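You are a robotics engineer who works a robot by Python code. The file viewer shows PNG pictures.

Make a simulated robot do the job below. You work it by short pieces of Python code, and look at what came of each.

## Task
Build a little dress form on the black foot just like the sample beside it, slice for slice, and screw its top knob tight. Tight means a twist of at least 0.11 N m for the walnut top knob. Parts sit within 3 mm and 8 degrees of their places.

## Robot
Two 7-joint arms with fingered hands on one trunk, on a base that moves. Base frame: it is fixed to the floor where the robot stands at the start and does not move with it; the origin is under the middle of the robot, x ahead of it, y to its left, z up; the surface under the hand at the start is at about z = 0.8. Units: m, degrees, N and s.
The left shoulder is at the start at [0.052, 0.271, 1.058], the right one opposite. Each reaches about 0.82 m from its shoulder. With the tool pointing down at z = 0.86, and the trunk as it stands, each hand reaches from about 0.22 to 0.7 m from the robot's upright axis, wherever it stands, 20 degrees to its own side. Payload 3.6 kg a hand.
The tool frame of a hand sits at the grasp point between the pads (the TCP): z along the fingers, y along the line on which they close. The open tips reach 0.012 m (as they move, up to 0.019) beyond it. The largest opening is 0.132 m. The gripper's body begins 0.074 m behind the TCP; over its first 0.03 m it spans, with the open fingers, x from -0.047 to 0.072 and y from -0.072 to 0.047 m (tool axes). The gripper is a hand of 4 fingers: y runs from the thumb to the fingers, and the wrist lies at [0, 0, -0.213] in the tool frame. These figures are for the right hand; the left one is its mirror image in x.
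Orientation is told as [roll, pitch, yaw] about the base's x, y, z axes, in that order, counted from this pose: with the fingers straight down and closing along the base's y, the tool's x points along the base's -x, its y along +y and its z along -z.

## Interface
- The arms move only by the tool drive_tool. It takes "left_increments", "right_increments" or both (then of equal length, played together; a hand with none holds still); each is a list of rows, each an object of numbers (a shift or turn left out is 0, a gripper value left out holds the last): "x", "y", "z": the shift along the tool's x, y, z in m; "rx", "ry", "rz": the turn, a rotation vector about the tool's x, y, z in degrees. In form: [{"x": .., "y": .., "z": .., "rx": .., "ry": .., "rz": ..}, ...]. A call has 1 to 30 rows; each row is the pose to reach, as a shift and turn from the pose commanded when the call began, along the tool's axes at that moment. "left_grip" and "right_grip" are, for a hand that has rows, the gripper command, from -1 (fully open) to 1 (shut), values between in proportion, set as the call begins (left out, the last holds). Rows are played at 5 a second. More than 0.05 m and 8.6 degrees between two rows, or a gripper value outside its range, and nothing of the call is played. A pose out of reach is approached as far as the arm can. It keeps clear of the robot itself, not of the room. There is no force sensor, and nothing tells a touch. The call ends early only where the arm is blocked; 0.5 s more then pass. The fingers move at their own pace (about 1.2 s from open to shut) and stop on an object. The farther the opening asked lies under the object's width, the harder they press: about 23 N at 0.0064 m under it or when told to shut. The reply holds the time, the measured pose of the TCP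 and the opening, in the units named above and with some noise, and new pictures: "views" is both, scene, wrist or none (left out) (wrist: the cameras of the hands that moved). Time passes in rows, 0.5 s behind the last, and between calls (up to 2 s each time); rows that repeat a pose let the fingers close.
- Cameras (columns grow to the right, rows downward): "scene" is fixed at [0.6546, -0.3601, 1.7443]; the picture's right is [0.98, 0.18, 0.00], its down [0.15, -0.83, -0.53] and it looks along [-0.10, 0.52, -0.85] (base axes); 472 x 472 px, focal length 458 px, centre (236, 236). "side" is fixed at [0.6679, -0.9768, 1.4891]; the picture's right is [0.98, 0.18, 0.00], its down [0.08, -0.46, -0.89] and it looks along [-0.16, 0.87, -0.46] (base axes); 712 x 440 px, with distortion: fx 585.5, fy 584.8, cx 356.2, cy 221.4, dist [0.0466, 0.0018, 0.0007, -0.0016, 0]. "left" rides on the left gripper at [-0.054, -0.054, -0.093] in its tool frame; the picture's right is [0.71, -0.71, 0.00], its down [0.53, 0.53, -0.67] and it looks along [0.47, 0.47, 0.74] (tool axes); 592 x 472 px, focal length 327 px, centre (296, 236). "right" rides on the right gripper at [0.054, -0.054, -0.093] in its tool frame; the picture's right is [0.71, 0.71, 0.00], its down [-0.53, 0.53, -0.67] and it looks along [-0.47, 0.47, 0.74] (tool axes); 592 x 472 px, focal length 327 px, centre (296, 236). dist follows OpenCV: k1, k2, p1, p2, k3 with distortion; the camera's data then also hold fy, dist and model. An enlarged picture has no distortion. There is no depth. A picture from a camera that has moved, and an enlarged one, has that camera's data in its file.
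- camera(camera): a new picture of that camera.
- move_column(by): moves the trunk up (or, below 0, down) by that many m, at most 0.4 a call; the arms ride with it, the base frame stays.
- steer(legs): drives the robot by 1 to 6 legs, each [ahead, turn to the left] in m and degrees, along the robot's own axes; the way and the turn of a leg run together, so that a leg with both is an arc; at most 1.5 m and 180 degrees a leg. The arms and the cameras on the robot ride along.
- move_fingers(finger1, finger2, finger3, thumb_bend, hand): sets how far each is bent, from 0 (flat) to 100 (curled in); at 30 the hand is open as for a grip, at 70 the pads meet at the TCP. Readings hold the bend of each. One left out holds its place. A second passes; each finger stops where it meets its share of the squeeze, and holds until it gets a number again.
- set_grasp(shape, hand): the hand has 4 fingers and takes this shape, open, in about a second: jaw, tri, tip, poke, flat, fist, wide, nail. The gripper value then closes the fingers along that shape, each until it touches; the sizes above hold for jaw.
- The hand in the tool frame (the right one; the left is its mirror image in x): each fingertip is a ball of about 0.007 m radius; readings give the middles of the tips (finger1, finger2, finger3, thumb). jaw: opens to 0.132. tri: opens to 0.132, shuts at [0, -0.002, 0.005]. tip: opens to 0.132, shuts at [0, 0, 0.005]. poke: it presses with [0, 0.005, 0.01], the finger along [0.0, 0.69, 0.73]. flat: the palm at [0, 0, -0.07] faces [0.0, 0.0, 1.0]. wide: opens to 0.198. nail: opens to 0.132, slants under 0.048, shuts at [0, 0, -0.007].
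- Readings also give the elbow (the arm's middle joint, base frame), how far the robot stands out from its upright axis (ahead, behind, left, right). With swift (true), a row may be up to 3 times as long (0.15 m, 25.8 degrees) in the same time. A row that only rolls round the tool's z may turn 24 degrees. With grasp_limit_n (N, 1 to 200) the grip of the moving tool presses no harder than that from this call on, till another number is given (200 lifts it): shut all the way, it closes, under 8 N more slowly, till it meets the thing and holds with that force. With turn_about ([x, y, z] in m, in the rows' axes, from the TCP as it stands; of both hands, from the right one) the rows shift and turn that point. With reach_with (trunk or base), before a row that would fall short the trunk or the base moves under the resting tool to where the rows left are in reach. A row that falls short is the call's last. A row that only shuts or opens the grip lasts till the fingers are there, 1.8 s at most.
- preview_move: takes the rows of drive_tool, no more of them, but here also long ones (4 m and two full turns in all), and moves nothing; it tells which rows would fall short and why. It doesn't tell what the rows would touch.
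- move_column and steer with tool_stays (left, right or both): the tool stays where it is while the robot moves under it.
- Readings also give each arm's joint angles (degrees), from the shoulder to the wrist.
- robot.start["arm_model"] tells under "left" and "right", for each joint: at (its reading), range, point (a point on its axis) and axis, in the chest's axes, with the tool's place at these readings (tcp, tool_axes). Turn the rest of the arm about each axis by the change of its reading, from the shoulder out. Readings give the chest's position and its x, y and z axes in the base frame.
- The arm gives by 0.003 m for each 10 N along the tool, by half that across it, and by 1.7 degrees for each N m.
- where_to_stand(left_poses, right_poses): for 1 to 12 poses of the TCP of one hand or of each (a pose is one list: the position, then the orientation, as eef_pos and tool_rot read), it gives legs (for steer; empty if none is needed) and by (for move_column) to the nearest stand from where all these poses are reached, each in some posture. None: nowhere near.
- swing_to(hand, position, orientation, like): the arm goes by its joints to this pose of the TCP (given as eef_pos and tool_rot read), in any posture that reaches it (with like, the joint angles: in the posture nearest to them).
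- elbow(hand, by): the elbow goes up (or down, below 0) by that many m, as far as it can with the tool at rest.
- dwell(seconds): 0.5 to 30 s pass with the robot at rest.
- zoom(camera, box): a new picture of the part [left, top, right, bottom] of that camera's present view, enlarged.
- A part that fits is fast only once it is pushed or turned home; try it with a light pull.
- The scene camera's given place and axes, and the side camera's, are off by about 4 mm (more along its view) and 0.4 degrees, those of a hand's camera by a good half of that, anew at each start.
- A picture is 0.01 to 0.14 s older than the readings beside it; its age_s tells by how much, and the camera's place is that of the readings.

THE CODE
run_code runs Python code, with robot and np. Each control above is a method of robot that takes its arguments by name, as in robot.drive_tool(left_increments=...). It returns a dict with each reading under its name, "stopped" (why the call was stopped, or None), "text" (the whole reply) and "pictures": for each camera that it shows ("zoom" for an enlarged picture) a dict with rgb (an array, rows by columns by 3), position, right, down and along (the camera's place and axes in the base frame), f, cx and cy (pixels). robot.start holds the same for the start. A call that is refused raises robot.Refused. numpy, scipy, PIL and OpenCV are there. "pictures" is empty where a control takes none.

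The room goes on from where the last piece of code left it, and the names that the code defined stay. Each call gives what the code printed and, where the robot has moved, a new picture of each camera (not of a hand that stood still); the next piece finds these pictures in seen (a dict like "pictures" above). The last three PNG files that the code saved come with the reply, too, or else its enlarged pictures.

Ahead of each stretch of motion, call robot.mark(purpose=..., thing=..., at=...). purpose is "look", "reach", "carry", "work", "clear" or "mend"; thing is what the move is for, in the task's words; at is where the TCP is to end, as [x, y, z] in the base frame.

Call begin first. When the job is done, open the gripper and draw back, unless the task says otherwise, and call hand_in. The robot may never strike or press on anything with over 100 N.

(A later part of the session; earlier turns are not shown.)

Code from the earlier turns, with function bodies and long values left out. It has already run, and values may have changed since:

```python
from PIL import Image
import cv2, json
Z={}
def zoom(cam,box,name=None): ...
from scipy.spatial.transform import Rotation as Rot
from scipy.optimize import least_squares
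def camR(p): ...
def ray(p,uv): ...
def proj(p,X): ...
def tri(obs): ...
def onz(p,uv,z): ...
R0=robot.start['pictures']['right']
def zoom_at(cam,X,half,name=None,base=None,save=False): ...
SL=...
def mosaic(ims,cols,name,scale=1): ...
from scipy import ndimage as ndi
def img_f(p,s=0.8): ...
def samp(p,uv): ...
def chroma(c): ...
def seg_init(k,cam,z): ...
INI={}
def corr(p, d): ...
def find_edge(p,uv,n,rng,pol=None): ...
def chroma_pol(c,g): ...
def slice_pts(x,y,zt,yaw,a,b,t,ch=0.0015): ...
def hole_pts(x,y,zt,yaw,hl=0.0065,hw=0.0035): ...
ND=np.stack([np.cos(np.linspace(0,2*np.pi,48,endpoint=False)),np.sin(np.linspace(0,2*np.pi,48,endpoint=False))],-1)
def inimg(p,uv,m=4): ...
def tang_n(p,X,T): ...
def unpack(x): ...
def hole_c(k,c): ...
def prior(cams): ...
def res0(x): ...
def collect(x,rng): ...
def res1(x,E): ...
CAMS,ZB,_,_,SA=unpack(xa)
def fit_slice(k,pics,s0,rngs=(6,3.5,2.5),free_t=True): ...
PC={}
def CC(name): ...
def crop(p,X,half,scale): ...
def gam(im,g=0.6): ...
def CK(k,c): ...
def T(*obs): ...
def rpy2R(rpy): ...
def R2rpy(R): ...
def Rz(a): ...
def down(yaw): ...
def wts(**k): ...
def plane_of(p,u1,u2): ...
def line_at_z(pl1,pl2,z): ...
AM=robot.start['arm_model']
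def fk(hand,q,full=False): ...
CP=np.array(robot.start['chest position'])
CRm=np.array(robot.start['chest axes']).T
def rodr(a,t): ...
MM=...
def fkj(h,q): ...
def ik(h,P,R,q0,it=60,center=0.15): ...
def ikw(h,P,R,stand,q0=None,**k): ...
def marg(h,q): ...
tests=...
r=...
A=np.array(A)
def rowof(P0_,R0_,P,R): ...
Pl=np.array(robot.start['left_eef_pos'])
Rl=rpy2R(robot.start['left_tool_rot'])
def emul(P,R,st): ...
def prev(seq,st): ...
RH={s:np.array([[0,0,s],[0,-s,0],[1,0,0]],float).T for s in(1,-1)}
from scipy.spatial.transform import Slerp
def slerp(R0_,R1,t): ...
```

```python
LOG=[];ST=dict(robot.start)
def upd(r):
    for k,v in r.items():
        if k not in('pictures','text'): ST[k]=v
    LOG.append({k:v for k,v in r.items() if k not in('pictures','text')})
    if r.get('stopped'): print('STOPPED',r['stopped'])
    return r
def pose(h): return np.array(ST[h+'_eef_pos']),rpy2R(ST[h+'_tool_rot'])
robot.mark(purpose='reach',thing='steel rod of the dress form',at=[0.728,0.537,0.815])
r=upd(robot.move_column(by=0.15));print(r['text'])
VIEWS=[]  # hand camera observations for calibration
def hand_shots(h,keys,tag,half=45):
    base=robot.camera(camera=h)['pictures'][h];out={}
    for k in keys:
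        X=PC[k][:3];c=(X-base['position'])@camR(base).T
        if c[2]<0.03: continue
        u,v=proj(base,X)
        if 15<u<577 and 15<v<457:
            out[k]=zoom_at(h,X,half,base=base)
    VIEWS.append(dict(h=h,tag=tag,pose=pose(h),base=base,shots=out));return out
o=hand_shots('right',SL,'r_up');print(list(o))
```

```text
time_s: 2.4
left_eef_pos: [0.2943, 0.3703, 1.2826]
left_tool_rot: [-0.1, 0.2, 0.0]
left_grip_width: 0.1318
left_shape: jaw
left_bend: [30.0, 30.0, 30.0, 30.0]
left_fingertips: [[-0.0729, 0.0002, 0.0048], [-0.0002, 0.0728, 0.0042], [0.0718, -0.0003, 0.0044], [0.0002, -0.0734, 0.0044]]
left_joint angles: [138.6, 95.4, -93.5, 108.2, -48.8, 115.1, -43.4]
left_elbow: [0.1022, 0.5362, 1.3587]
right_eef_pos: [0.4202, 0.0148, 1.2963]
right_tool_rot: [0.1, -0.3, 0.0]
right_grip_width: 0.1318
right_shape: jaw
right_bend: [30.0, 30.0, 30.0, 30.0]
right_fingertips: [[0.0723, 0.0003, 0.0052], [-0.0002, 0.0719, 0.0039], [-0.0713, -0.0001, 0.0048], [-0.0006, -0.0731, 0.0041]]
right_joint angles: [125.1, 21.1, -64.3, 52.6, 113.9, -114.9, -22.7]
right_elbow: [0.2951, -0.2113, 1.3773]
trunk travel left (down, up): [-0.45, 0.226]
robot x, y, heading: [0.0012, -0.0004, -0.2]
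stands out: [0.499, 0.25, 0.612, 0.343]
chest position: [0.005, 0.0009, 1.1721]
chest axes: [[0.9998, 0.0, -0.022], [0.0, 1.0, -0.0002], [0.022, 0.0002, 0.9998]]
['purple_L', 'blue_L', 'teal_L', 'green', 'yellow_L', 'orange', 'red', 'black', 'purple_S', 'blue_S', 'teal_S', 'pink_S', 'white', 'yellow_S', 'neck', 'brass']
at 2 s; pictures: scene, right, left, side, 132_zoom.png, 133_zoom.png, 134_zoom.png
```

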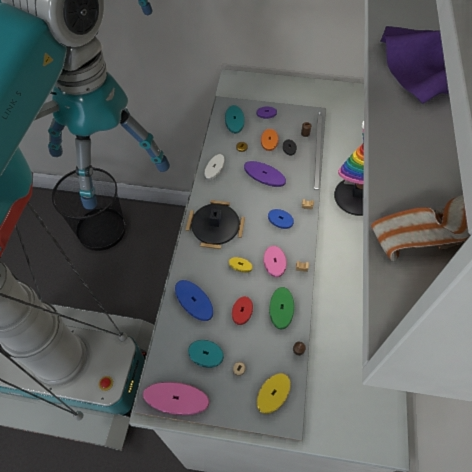

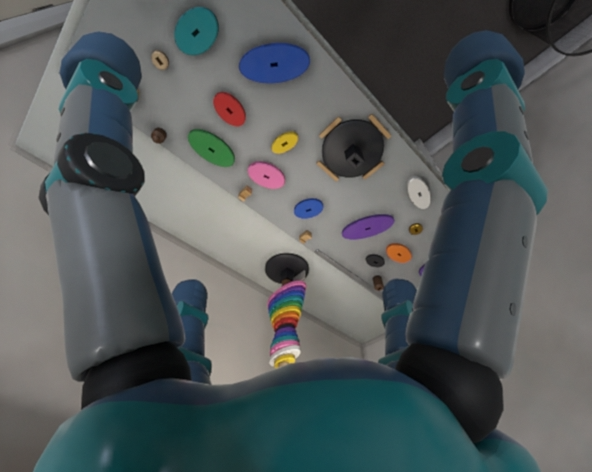

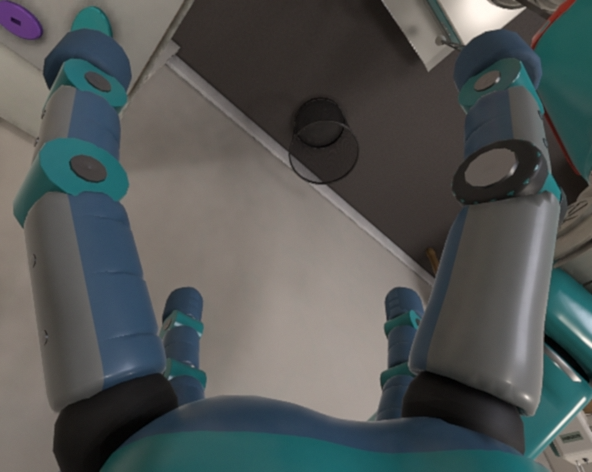

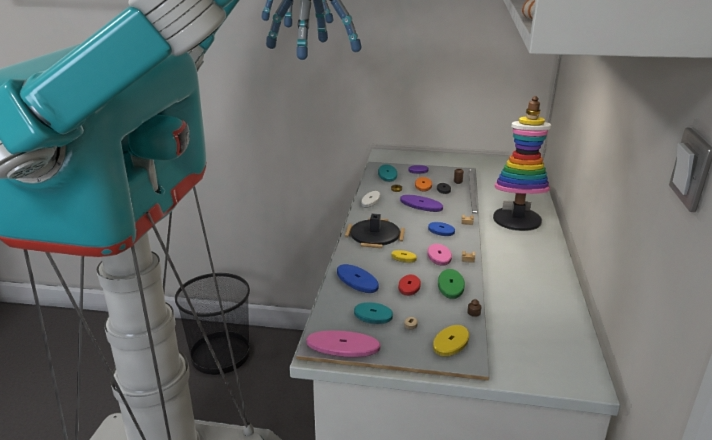

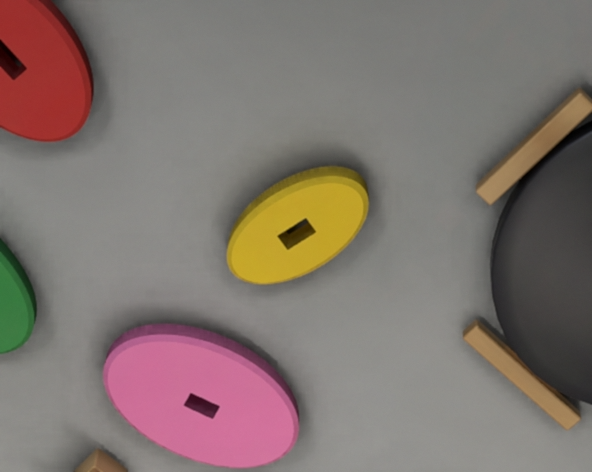

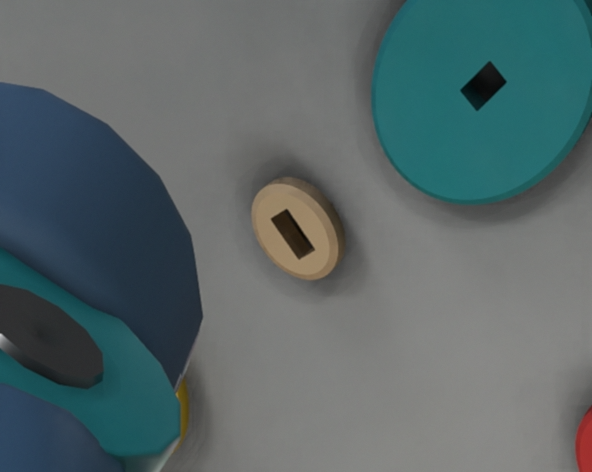

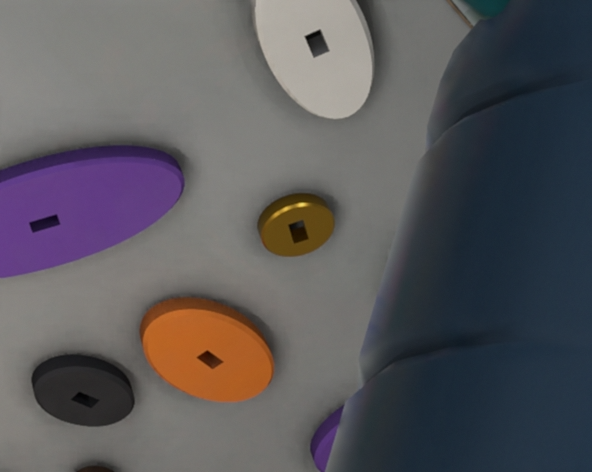

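```python
p=zoom('right',[225,245,355,375],'r_sample2')
Z['r_knob2']=zoom_at('right',[0.734,-0.03,0.825],39,base=VIEWS[-1]['base'])
Z['r_sock2']=zoom_at('right',[0.4997,0.248,0.8525],39,base=VIEWS[-1]['base'])
r=upd(robot.steer(legs=[[0,62],[0.13,0],[0.11,-62]]));print(r['text'])
o=hand_shots('right',SL,'r_st');print(list(o))
o=hand_shots('left',SL,'l_st');print(list(o))
Image.fromarray(Z['r_sample2']['rgb']).save('m1.png')
```

```text
time_s: 9.9
left_eef_pos: [0.468, 0.5338, 1.2852]
left_tool_rot: [-0.1, 0.2, -2.5]
left_grip_width: 0.1318
left_shape: jaw
left_bend: [30.0, 30.0, 30.0, 30.0]
left_fingertips: [[-0.0729, 0.0002, 0.0048], [-0.0002, 0.0728, 0.0042], [0.0718, -0.0003, 0.0044], [0.0002, -0.0734, 0.0044]]
left_joint angles: [138.5, 95.4, -93.1, 108.1, -48.8, 115.3, -43.4]
left_elbow: [0.2846, 0.7109, 1.3605]
right_eef_pos: [0.575, 0.1742, 1.2978]
right_tool_rot: [-0.1, 0.3, -2.6]
right_grip_width: 0.1318
right_shape: jaw
right_bend: [30.0, 30.0, 30.0, 30.0]
right_fingertips: [[0.0723, 0.0003, 0.0052], [-0.0002, 0.0719, 0.0039], [-0.0713, -0.0001, 0.0048], [-0.0006, -0.0731, 0.0041]]
right_joint angles: [125.1, 20.8, -64.0, 51.7, 113.9, -115.5, -23.0]
right_elbow: [0.4409, -0.0444, 1.3796]
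trunk travel left (down, up): [-0.45, 0.226]
robot x, y, heading: [0.1554, 0.1797, -2.5]
stands out: [0.499, 0.258, 0.612, 0.344]
chest position: [0.1616, 0.1782, 1.1735]
chest axes: [[0.9987, -0.0454, -0.022], [0.0454, 0.999, 0.0], [0.022, -0.001, 0.9998]]
['purple_L', 'teal_L', 'green', 'orange', 'black', 'purple_S', 'blue_S', 'pink_S', 'white', 'brass']
['teal_L', 'purple_S']
at 10 s; pictures: scene, right, left, side, r_sample2.png, m1.png
```

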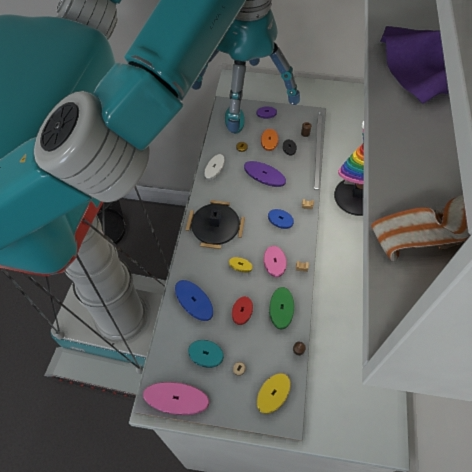

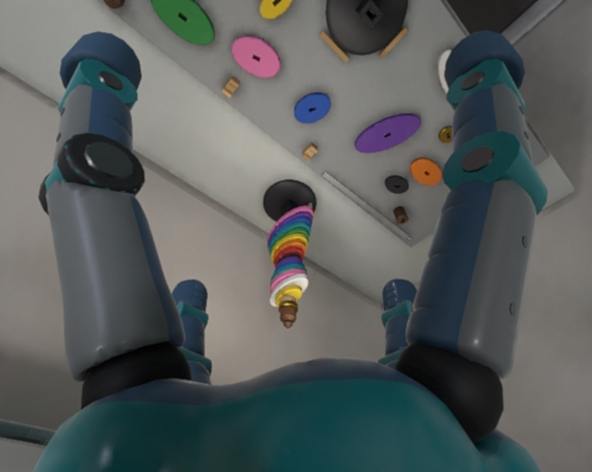

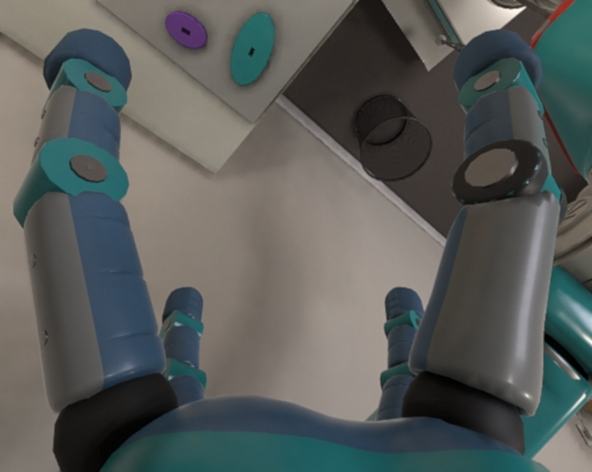

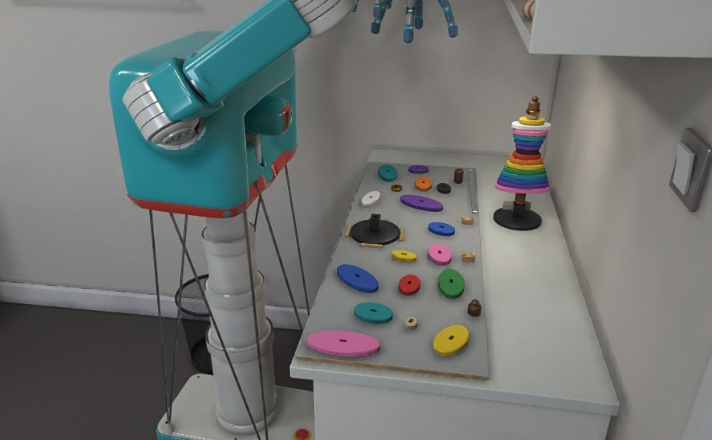

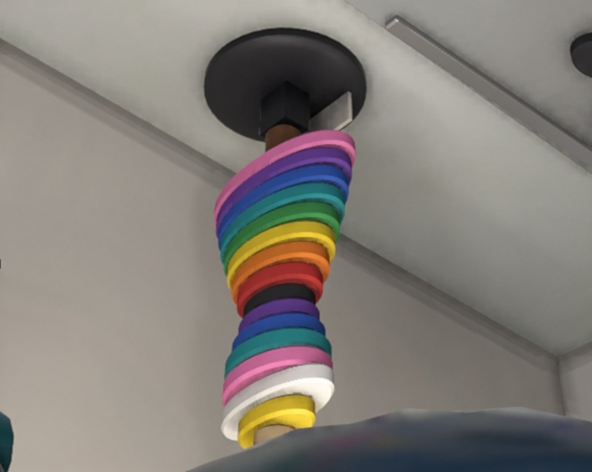

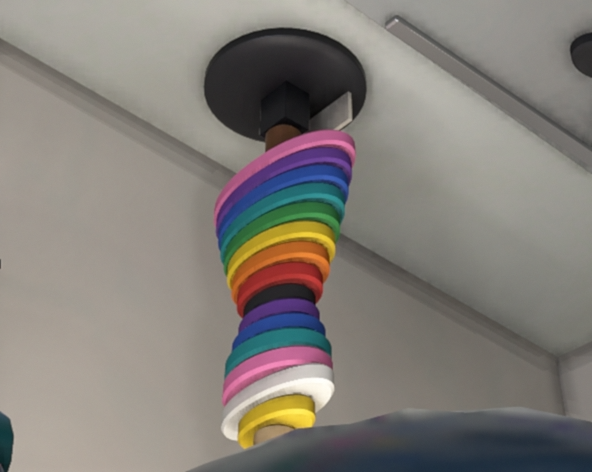

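```python
def hole_det(p,X,k,maxd=0.012):
    I=img_f(p);u,v=proj(p,X);dist=np.linalg.norm(X-p['position']);s=p['f']/dist
    col=chroma(INI[k]['col'])
    ch=chroma(I)
    if k=='white': m=(I.mean(-1)>np.percentile(I.mean(-1),50)*1.12)
    elif k=='black': 
        g=I.mean(-1);m=(g<0.55*np.median(g));t=np.median(g[m]) if m.any() else 0;m&=g>0.75*t
    else:
        m=np.linalg.norm(ch-col,axis=-1)<(0.035 if k=='neck' else 0.07)
        if m.sum()<50: return None
        yy,xx=np.mgrid[:I.shape[0],:I.shape[1]];near=m&(np.hypot(xx-u,yy-v)<0.016*s)
        if near.sum()<50: return None
        top=np.median(I[near],0);m=np.linalg.norm(I-top,axis=-1)<0.16*np.linalg.norm(top)
    hole=ndi.binary_fill_holes(ndi.binary_closing(m,iterations=1))&~m
    hole=ndi.binary_opening(ndi.binary_closing(hole,iterations=1),iterations=1)
    lab,n=ndi.label(hole);best=None
    Xh=np.array([[.0065,0,0],[0,.0035,0]]);d=proj(p,X+Xh)-[u,v];area=4*abs(d[0,0]*d[1,1]-d[0,1]*d[1,0])
    for l in range(1,n+1):
        vv,uu=np.nonzero(lab==l)
        if 0.55*area<len(uu)<1.5*area:
            e=np.hypot(uu.mean()-u,vv.mean()-v)
            if best is None or e<best[0]: best=(e,np.array([uu.mean()+.5,vv.mean()+.5]))
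    return best[1] if best and best[0]<maxd*s else None
def locate(V,d0=np.zeros(6),verbose=True):
    sh=V['shots'];hc={k:hole_det(corr(p,d0)|{'_f':img_f(p)},PC[k][:3],k) for k,p in sh.items()};hc={k:v for k,v in hc.items() if v is not None}
    if not hc: return None
    pr=np.r_[[0.006]*3,[0.008]*3]
    f=lambda d:np.concatenate([(d-d0)/pr]+[(proj(corr(sh[k],d),PC[k][:3])-uv)/1.0 for k,uv in hc.items()])
    d=least_squares(f,d0,loss='soft_l1',x_scale=1e-3).x
    for rng in(4,2.5):
        E=[]
        for k in hc:
            p=sh[k];q=corr(p,d);s=PC[k];X=slice_pts(*s[:7]);uv=proj(q,X);idx=(uv@ND.T).argmax(0)
            e,w=find_edge(p,uv[idx],ND,rng,None if k in('white','black','neck') else chroma_pol);ok=inimg(p,uv[idx],rng+2)&(w>0.4*np.median(w))
            if k in('neck',): ok[:]=False
            Xh,Th=hole_pts(s[0],s[1],s[2],s[3],0.0064,0.0034);uh,nh=tang_n(q,Xh,Th);eh,_=find_edge(p,uh,nh,2.5)
            E.append((p,np.r_[X[idx[ok]],Xh],np.r_[e[ok],eh],np.r_[ND[ok],nh],np.r_[np.full(ok.sum(),0.5),np.ones(len(Xh))]))
        f=lambda d:np.concatenate([(d-d0)/pr]+[((proj(corr(p,d),X)-e)*n).sum(1)*w for p,X,e,n,w in E])
        o=least_squares(f,d,loss='cauchy',f_scale=0.7,x_scale=1e-3);d=o.x
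    V['d']=d;V['cov']=np.linalg.inv(o.jac.T@o.jac);V['used']=list(hc)
    if verbose: print(V['tag'],len(hc),(d[:3]*1000).round(1),np.degrees(d[3:]).round(2),'rms',o.fun.std().round(2),'sd',(np.sqrt(np.diag(V['cov']))[:3]*1000).round(2))
    return d
VIEWS.insert(0,dict(h='right',tag='r_0',pose=(np.array(robot.start['right_eef_pos']),rpy2R(robot.start['right_tool_rot'])),base=R0,shots={k:Z['r_'+k] for k in SL if 'r_'+k in Z}))
for V in VIEWS: locate(V)
# sample overlay
def overlay(p,polys,scale=2,col=(255,255,255)):
    im=cv2.resize(p['rgb'],None,fx=scale,fy=scale,interpolation=cv2.INTER_CUBIC)
    for X in polys:
        uv=proj(p,np.array(X))*scale-0.5
        cv2.polylines(im,[(uv*16).round().astype(np.int32)],True,col,1,cv2.LINE_AA,4)
    return im
ORDER=['pink_L','purple_L','blue_L','teal_L','green','yellow_L','orange','red','black','purple_S','blue_S','teal_S','pink_S','white','yellow_S','neck','brass']
r2=corr(Z['r_sample2'],VIEWS[1]['d']);ss=CC('s_sample')
def stack(x,y,z0,yaw):
    out=[];z=z0
    for k in ORDER:
        t=0.009 if k=='brass' else 0.012;z+=t
        out.append(slice_pts(x,y,z,yaw,PC[k][4],PC[k][5],t)[240:480])
    return out
base3=zoom_at('right',[0.84,0.40,0.99],85,base=VIEWS[2]['base']);r3=corr(base3,VIEWS[2]['d'])
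mosaic([overlay(ss,stack(0.8405,0.4005,0.8852,np.radians(3)))[:,400:1000],overlay(r3,stack(0.8405,0.4005,0.8852,np.radians(3)))[:,300:900]],2,'m1.png')
```

```text
r_0 8 [-1.7 -0.7 -0. ] [ 0.12  0.01 -0.08] rms 0.25 sd [0.45 0.27 0.39]
r_up 13 [-1.1  0.4  0.1] [ 0.05 -0.1  -0.19] rms 0.35 sd [0.6  0.36 0.41]
r_st 7 [-3.  -0.3  0.1] [ 0.03 -0.03  0.  ] rms 0.31 sd [1.26 0.74 0.48]
l_st 2 [-8.2 -1.7 -9.1] [ 0.   -0.64 -0.23] rms 0.52 sd [4.69 3.54 1.45]
at 10 s; pictures: m1.png
```

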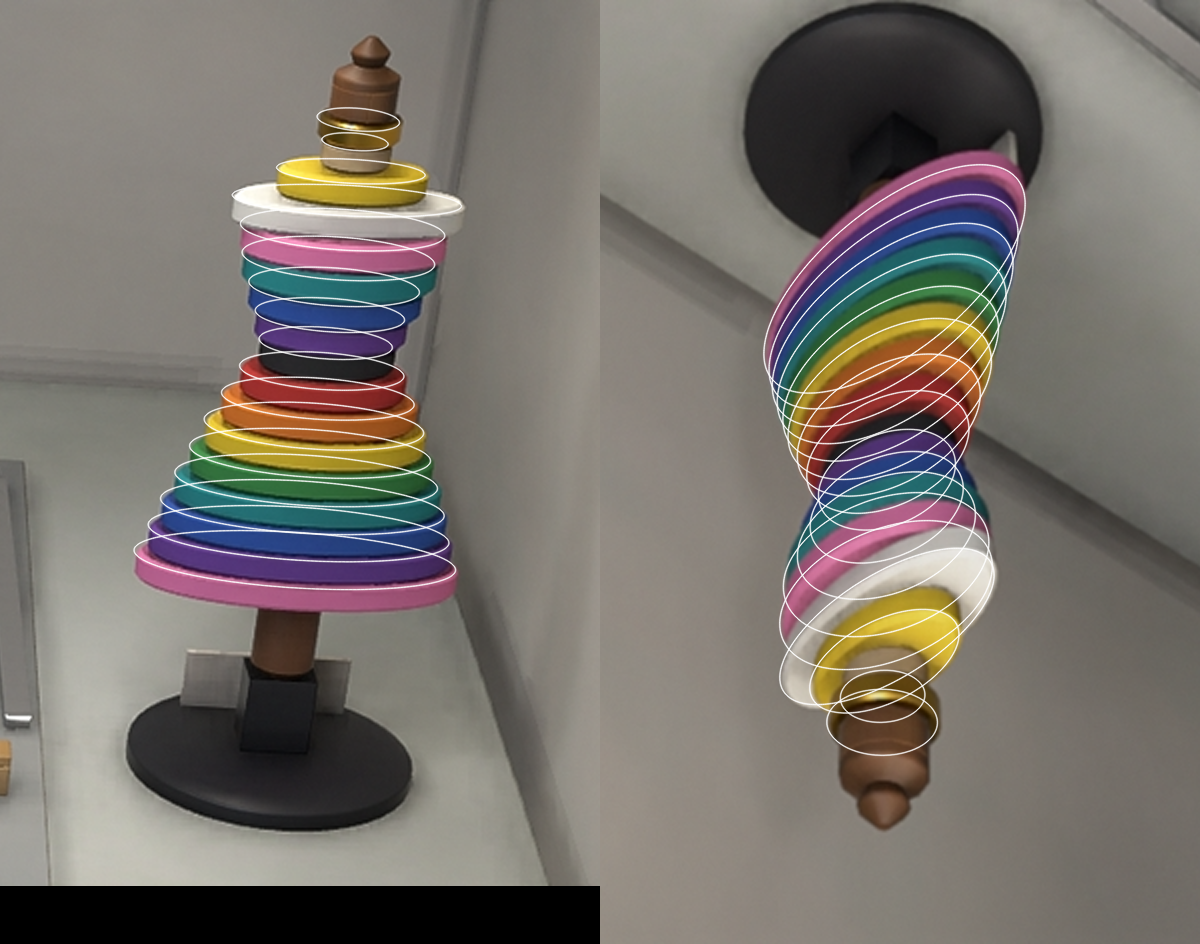

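```python
def T4(P,R):
    T_=np.eye(4);T_[:3,:3]=R;T_[:3,3]=P;return T_
TR={}
def resync(h): TR[h]=dict(D=np.eye(4),obs=[(np.eye(4),T4(*pose(h)),1.0)])
def cmd(h):
    # estimate of the commanded pose from all readings since the last sync
    t=TR[h];Di=[(M@np.linalg.inv(D)@t['D'],D,M,w) for D,M,w in t['obs'] if w>0]
    ws=np.array([w*0.85**(len(Di)-1-i) for i,(_,_,_,w) in enumerate(Di)])
    R=Rot.from_matrix([a[0][:3,:3] for a in Di]).mean(weights=ws).as_matrix()
    Rc0=R@t['D'][:3,:3].T
    Ps=np.array([M[:3,3]+Rc0@(t['D'][:3,3]-D[:3,3]) for _,D,M,w in Di])
    near=np.array([1/(1+(np.linalg.norm(t['D'][:3,3]-D[:3,3])/0.15)**2) for _,D,M,w in Di])
    w2=ws*near
    return (Ps*w2[:,None]).sum(0)/w2.sum(),R
def make_path(P0_,R0_,wps,v=0.045,w=8.0,blend=0.04,ramp=2.0,vend=None):
    Ps=[np.array(P0_)]+[np.array(p,float) for p,_ in wps];Rs=[R0_]+[r for _,r in wps]
    DP=[];DR=[]
    for i in range(len(Ps)-1):
        ang=np.degrees(Rot.from_matrix(Rs[i].T@Rs[i+1]).magnitude());n=max(2,int(max(np.linalg.norm(Ps[i+1]-Ps[i])/0.002,ang/0.4)))
        sl=Slerp([0,1],Rot.from_matrix([Rs[i],Rs[i+1]]));ts=np.linspace(0,1,n,endpoint=False)
        DP.append(Ps[i]+ts[:,None]*(Ps[i+1]-Ps[i]));DR.append(sl(ts).as_quat())
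    DP=np.r_[np.concatenate(DP),[Ps[-1]]];DQ=np.r_[np.concatenate(DR),[Rot.from_matrix(Rs[-1]).as_quat()]]
    for i in range(1,len(DQ)):
        if DQ[i]@DQ[i-1]<0: DQ[i]*=-1
    if blend>0 and len(wps)>1:
        k=int(blend/0.002);N=len(DP);P2=DP.copy();Q2=DQ.copy()
        for i in range(N):
            m=min(k,i,N-1-i);P2[i]=DP[i-m:i+m+1].mean(0);Q2[i]=DQ[i-m:i+m+1].mean(0)
        DP,DQ=P2,Q2
    RR=Rot.from_quat(DQ)
    dt=np.maximum(np.linalg.norm(np.diff(DP,axis=0),axis=1)/v,np.degrees((RR[:-1].inv()*RR[1:]).magnitude())/w)+1e-9
    s=np.r_[0,np.cumsum(dt)];L=s[-1]
    n=max(1,int(np.ceil(L+ramp))) if ramp>0 else max(1,int(np.ceil(L)))
    tt=np.linspace(0,n,n*20+1);vel=np.minimum(1,np.minimum(tt,n-tt)/ramp) if ramp>0 else np.ones_like(tt)
    c=np.r_[0,np.cumsum((vel[1:]+vel[:-1])/2)];c=c/c[-1]*L
    ss=c[20::20]
    out=[]
    for x_ in ss:
        i=np.interp(x_,s,np.arange(len(s)));i0=min(int(i),len(s)-2);f=i-i0
        out.append((DP[i0]*(1-f)+DP[i0+1]*f,Rot.from_quat(DQ[i0]*(1-f)+DQ[i0+1]*f).as_matrix()))
    return out
def g_of(width): return float(np.clip(1-2*width/0.132,-1,1))
def drive(paths,grips={},preview=False,weight=1.0,**kw):
    args={};n=max(len(p) for p in paths.values());last={}
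    for h,p in paths.items():
        P,R=cmd(h);p=list(p)+[p[-1]]*(n-len(p))
        args[h+'_increments']=[rowof(P,R,a,b) for a,b in p];last[h]=np.linalg.inv(T4(P,R))@T4(*p[-1])
    if preview:
        t=robot.preview_move(**args)['text'].split('\n')[0];print('preview',n,'rows:',t);return t
    for h,g in grips.items(): args[h+'_grip']=g
    r=upd(robot.drive_tool(**args,**kw))
    for h in paths:
        TR[h]['D']=TR[h]['D']@last[h]
        P,R=pose(h);e=P-paths[h][-1][0];er=Rot.from_matrix(R@paths[h][-1][1].T).as_rotvec(degrees=True)
        print(h,n,'rows ->',P,'err mm',(e*1000).round(1),'deg',er.round(1),'w',ST[h+'_grip_width'],'bend',ST[h+'_bend'])
        if r.get('stopped'): resync(h)
        else: TR[h]['obs'].append((TR[h]['D'].copy(),T4(P,R),weight))
    for h in('left','right'):
        if h not in paths and h in TR: TR[h]['obs'].append((TR[h]['D'].copy(),T4(*pose(h)),TR[h]['obs'][-1][2]))
    return r
def go(h,wps,grip=None,check=True,weight=1.0,kw={},**k):
    p=make_path(*cmd(h),wps,**k)
    if check:
        t=drive({h:p},preview=True)
        if 'every row' not in t: raise RuntimeError('not in reach')
    return drive({h:p},{} if grip is None else {h:grip},weight=weight,**kw)
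resync('left');resync('right')
ROD_YAW=92.6;ROD_C=np.array([0.7284,0.541,0.813])
p=make_path(*cmd('left'),[([0.66,0.54,0.99],down(80)),([0.7284,0.541,0.885],down(ROD_YAW))])
t=drive({'left':p},preview=True)
if 'every row' in t:
    r=upd(robot.set_grasp(shape='nail',hand='left'));print(ST['left_fingertips'],ST['left_bend'])
    for h in TR: TR[h]['obs'].append((TR[h]['D'].copy(),T4(*pose(h)),1.0))
    r=drive({'left':p},{'left':g_of(0.024)});print(r['text'])
    o=hand_shots('left',SL,'l_rod',half=50);print(list(o));locate(VIEWS[-1])
```

```text
preview 15 rows: every row is in reach
[[-0.0934, -0.0001, -0.006], [-0.0002, 0.0728, 0.0042], [0.0933, 0.0, -0.0055], [0.0002, -0.0734, 0.0044]] [10.0, 30.0, 10.0, 21.0]
left 15 rows -> [0.7279 0.5403 0.8862] err mm [-0.5 -0.7  1.2] deg [ 0.2 -0.2  0.1] w 0.0246 bend [5.0, 68.0, 6.0, 56.0]
time_s: 14.9
left_eef_pos: [0.7279, 0.5403, 0.8862]
left_tool_rot: [-0.2, -0.2, 92.7]
left_grip_width: 0.0246
left_shape: nail
left_bend: [5.0, 68.0, 6.0, 56.0]
left_fingertips: [[-0.096, 0.0001, -0.0092], [0.0004, 0.0184, -0.007], [0.0949, 0.0, -0.008], [0.0003, -0.0191, -0.0072]]
left_joint angles: [90.8, 57.3, -113.9, 69.3, -63.9, 60.2, 25.5]
left_elbow: [0.4772, 0.6126, 1.23]
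right_eef_pos: [0.5749, 0.1744, 1.2977]
right_tool_rot: [0.1, 0.3, -2.4]
right_grip_width: 0.1318
right_shape: jaw
right_bend: [30.0, 30.0, 30.0, 30.0]
right_fingertips: [[0.0723, 0.0003, 0.0052], [-0.0002, 0.0719, 0.0039], [-0.0713, -0.0001, 0.0048], [-0.0006, -0.0731, 0.0041]]
right_joint angles: [125.2, 20.7, -64.0, 51.5, 113.9, -115.6, -23.1]
right_elbow: [0.4371, -0.0436, 1.3787]
left joints allow a turn about the tool's z of: [200.0, -160.0]
trunk travel left (down, up): [-0.45, 0.226]
robot x, y, heading: [0.1554, 0.1797, -2.5]
stands out: [0.626, 0.261, 0.527, 0.344]
chest position: [0.1621, 0.1782, 1.1707]
chest axes: [[0.9987, -0.0453, -0.0222], [0.0453, 0.999, 0.0], [0.0221, -0.001, 0.9998]]
['purple_L', 'blue_L', 'green', 'yellow_L', 'orange', 'red', 'black', 'blue_S', 'pink_S', 'white', 'yellow_S', 'neck', 'brass']
l_rod 4 [-0.3 -1.9 -4.6] [-0.03  0.08  0.18] rms 0.56 sd [0.26 0.08 0.51]
at 15 s; pictures: scene, left, side, 170_zoom.png, 171_zoom.png, 172_zoom.png
```

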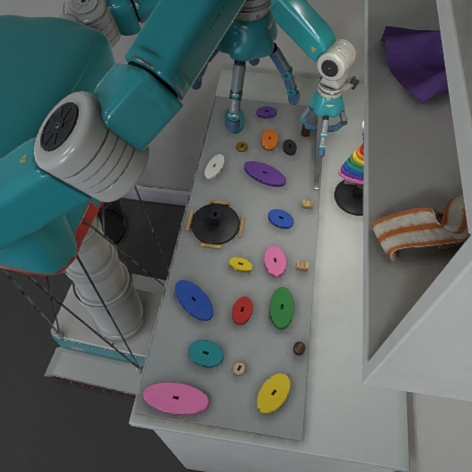

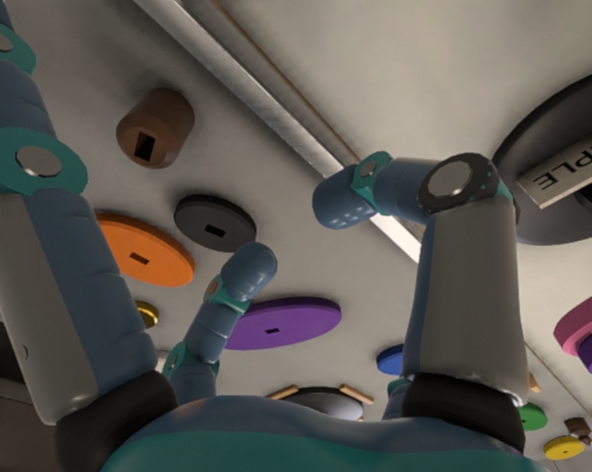

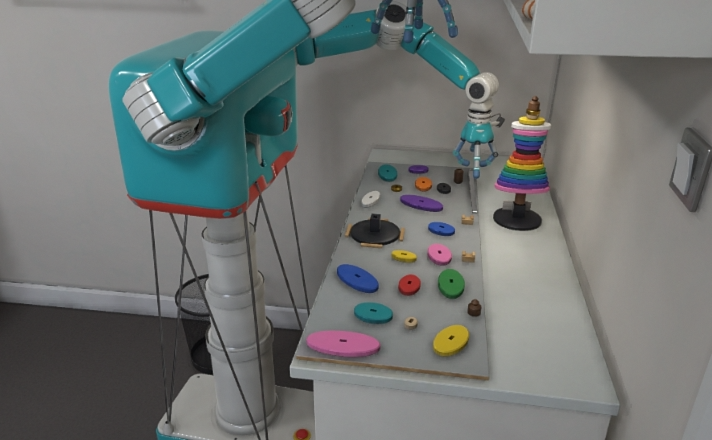

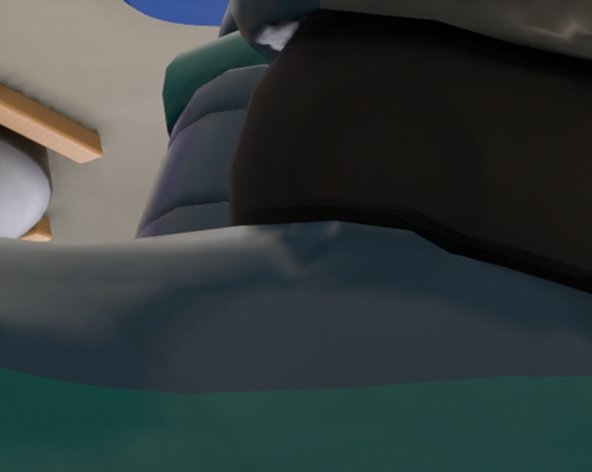

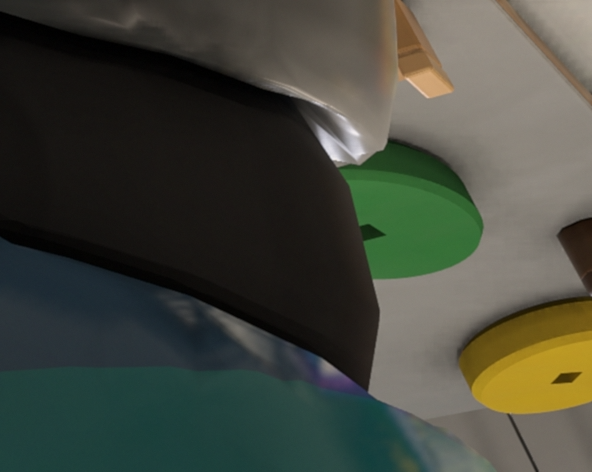

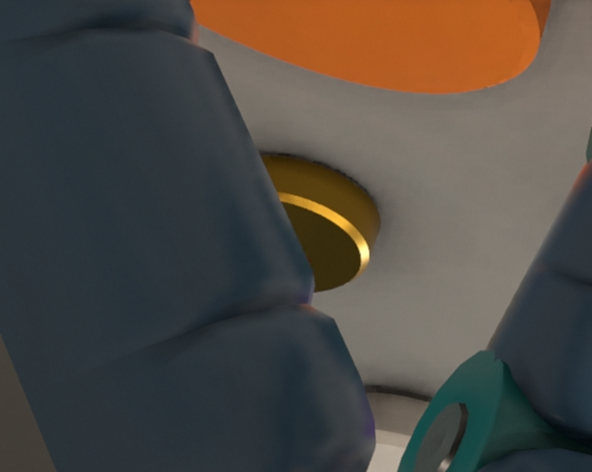

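```python
P,R=pose('left');bl=VIEWS[-1]['base']
tips=np.array(ST['left_fingertips']);W=P+tips@R.T;print(W)
a=zoom_at('left',W[3],55,'l_thumb',base=bl);b=zoom_at('left',W[1],55,'l_f2',base=bl)
c=zoom_at('side',P+[0,0,0.02],36,'s_hand');d=zoom_at('scene',P+[0,0,0.02],39,'c_hand')
def circ(p,X,r,n=40):
    v=X-p['position'];v/=np.linalg.norm(v);e1=np.cross(v,[0.3,0.2,1]);e1/=np.linalg.norm(e1);e2=np.cross(v,e1);t=np.linspace(0,2*np.pi,n)
    return X+r*(np.cos(t)[:,None]*e1+np.sin(t)[:,None]*e2)
ims=[overlay(p,[circ(p,w,0.007) for w in ws],scale=s) for p,ws,s in((a,[W[3]],1.5),(b,[W[1]],1.5),(CC('s_hand'),W,1.6),(CC('c_hand'),W,1.5))]
mosaic([gam(i,0.8) for i in ims],2,'m1.png')
```

```text
[[0.7232 0.6362 0.8957]
 [0.7095 0.539  0.8931]
 [0.7323 0.4455 0.8939]
 [0.747  0.5409 0.8935]]
at 15 s; pictures: none, as the robot has not moved
```

View /workdir/runs/start0/m1.png

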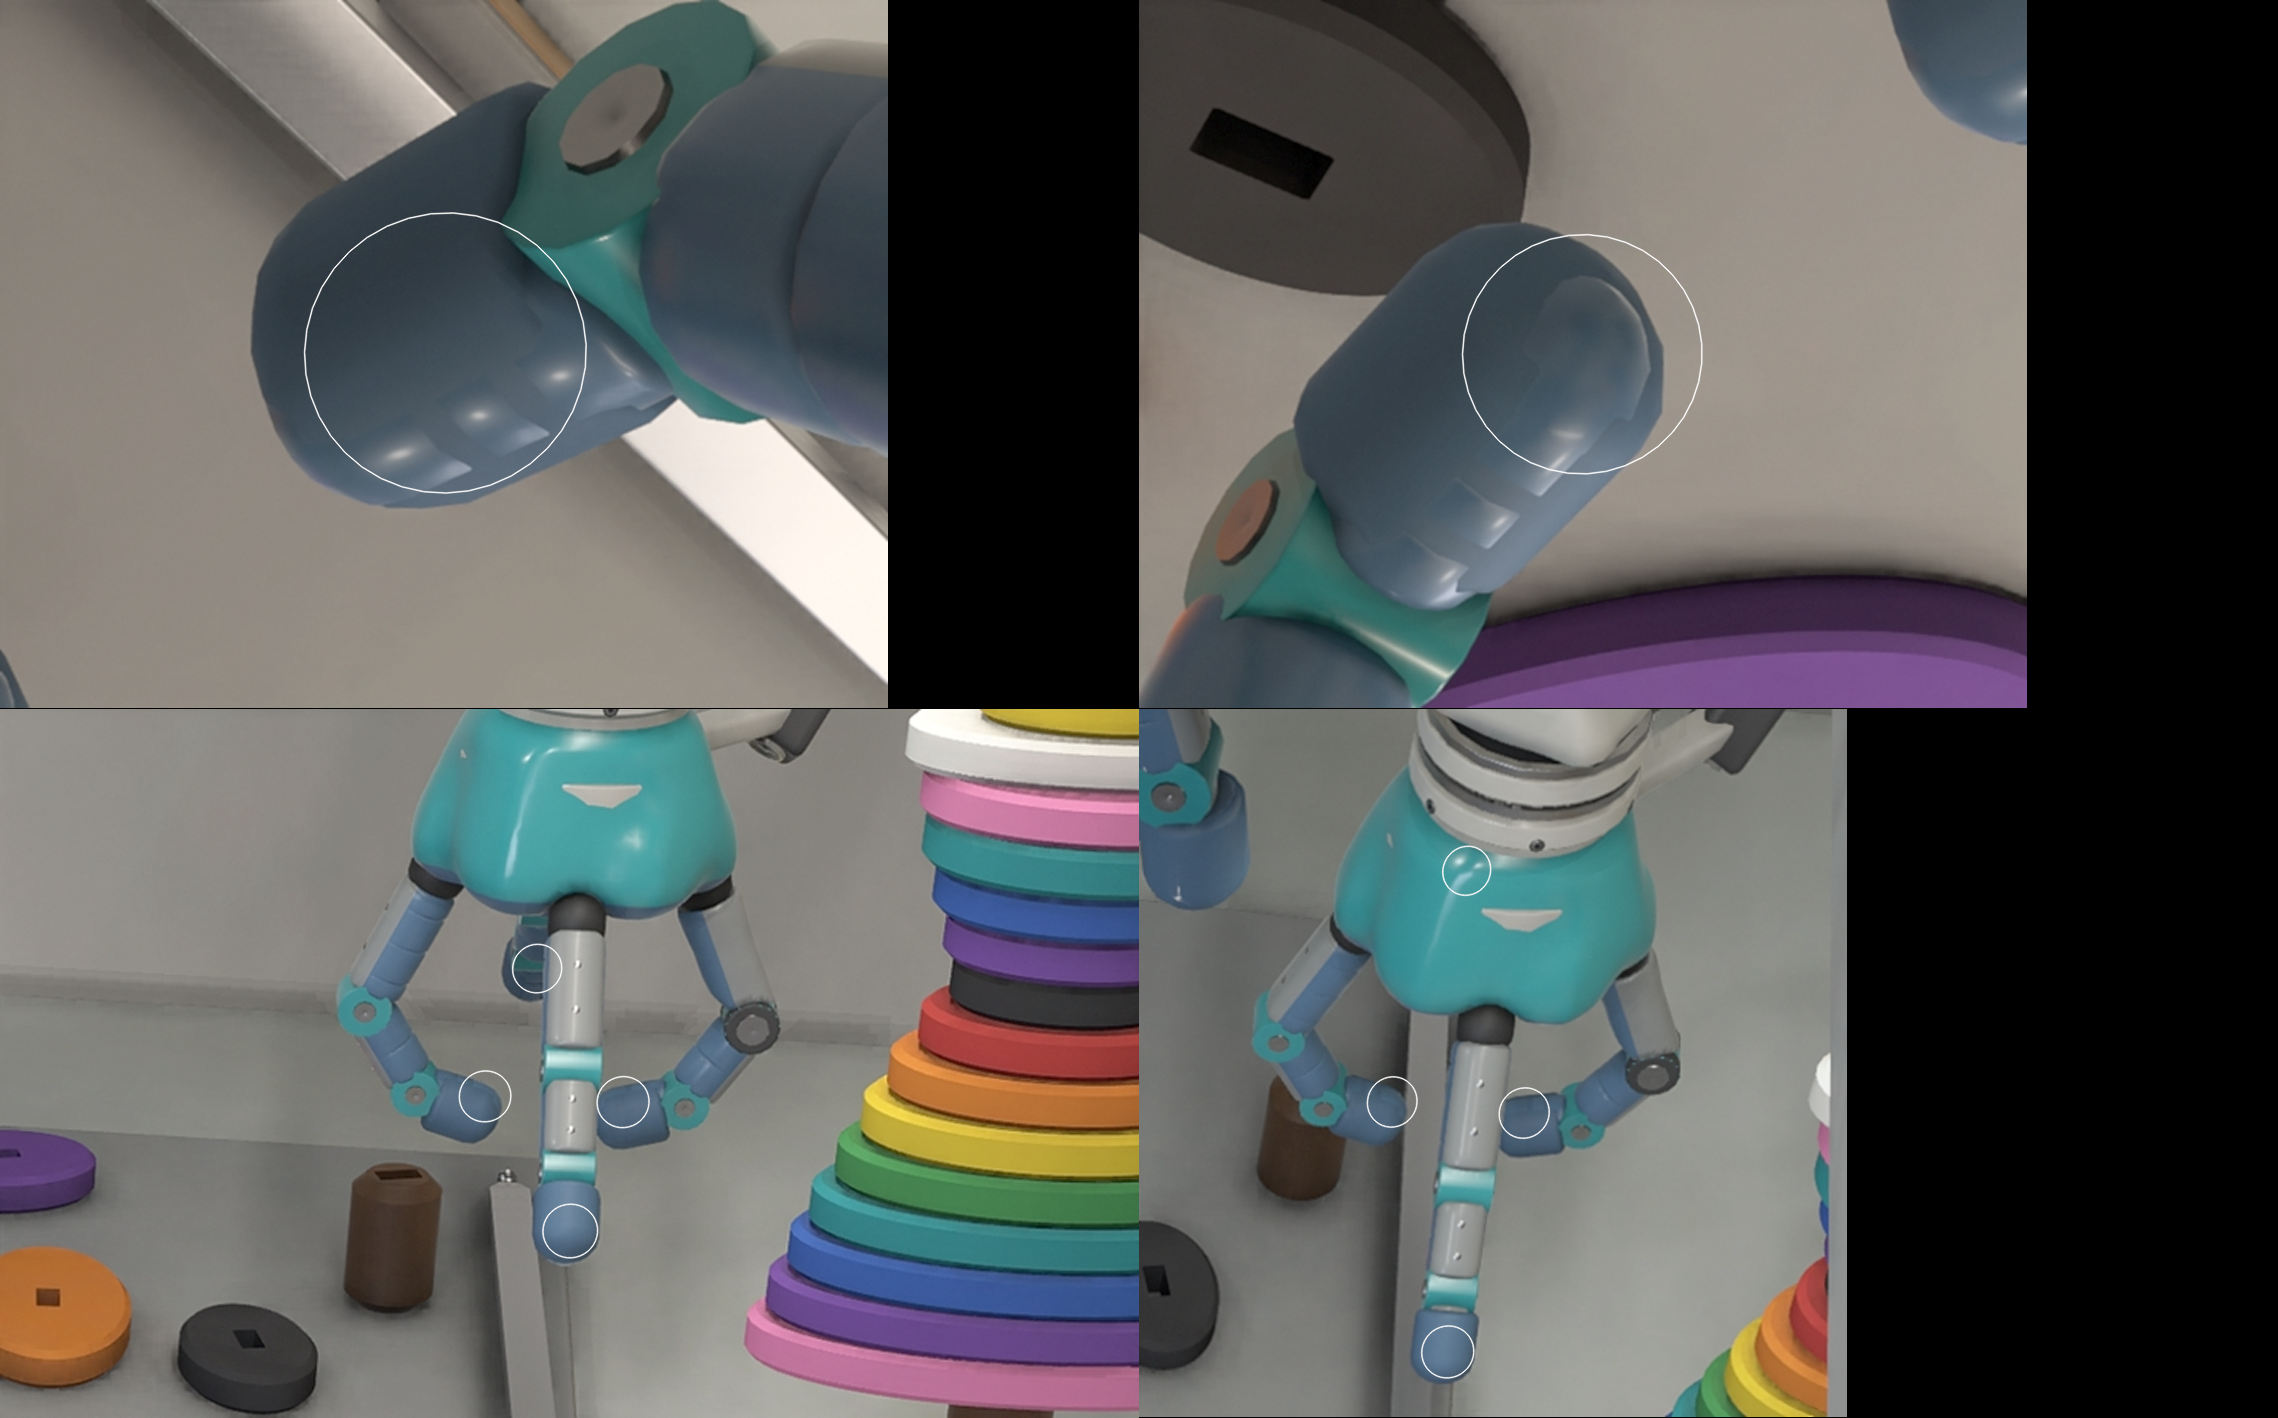

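```python
OFF=np.array([0.0017,0.0003,0.0012])  # map -> robot frame
robot.mark(purpose='reach',thing='steel rod of the dress form',at=[0.730,0.545,0.809])
tgt=np.array([0.7282,0.545,ZB+0.0055])+OFF
r=go('left',[(tgt+[0,0,0.03],down(ROD_YAW+8.5)),(tgt,down(ROD_YAW+8.5))],grip=g_of(0.021),v=0.022,blend=0.01)
print(ST['left_fingertips'])
def look_hand(h,extra=[],half=36,dz=0.0,name='m1.png',hhalf=110,Xh=None):
    P,R=pose(h);W=P-OFF+np.array(ST[h+'_fingertips'])@R.T
    X=P-OFF+[0,0,dz]
    zoom_at('side',X,half,'s_hand');zoom_at('scene',X,half+3,'c_hand')
    b=robot.camera(camera=h)['pictures'][h];q=zoom_at(h,P if Xh is None else Xh,hhalf,'h_hand',base=b)
    ims=[overlay(CC('s_hand'),[circ(CC('s_hand'),w,0.007) for w in W]+extra,scale=1.6),overlay(CC('c_hand'),[circ(CC('c_hand'),w,0.007) for w in W]+extra,scale=1.5),cv2.resize(q['rgb'],None,fx=1.5,fy=1.5,interpolation=cv2.INTER_CUBIC)]
    mosaic([gam(i,0.85) for i in ims],2,name,0.8)
look_hand('left',dz=0.015)
```

```text
preview 6 rows: every row is in reach
left 6 rows -> [0.7277 0.5466 0.8133] err mm [-2.2  1.3 -0.3] deg [ 0.1  0.2 -0.1] w 0.0202 bend [6.0, 70.0, 4.0, 57.0]
[[-0.0951, -0.0005, -0.0074], [-0.0006, 0.017, -0.0073], [0.095, -0.0001, -0.0105], [0.0006, -0.0176, -0.0074]]
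at 16 s; pictures: scene, left, side, m1.png
```

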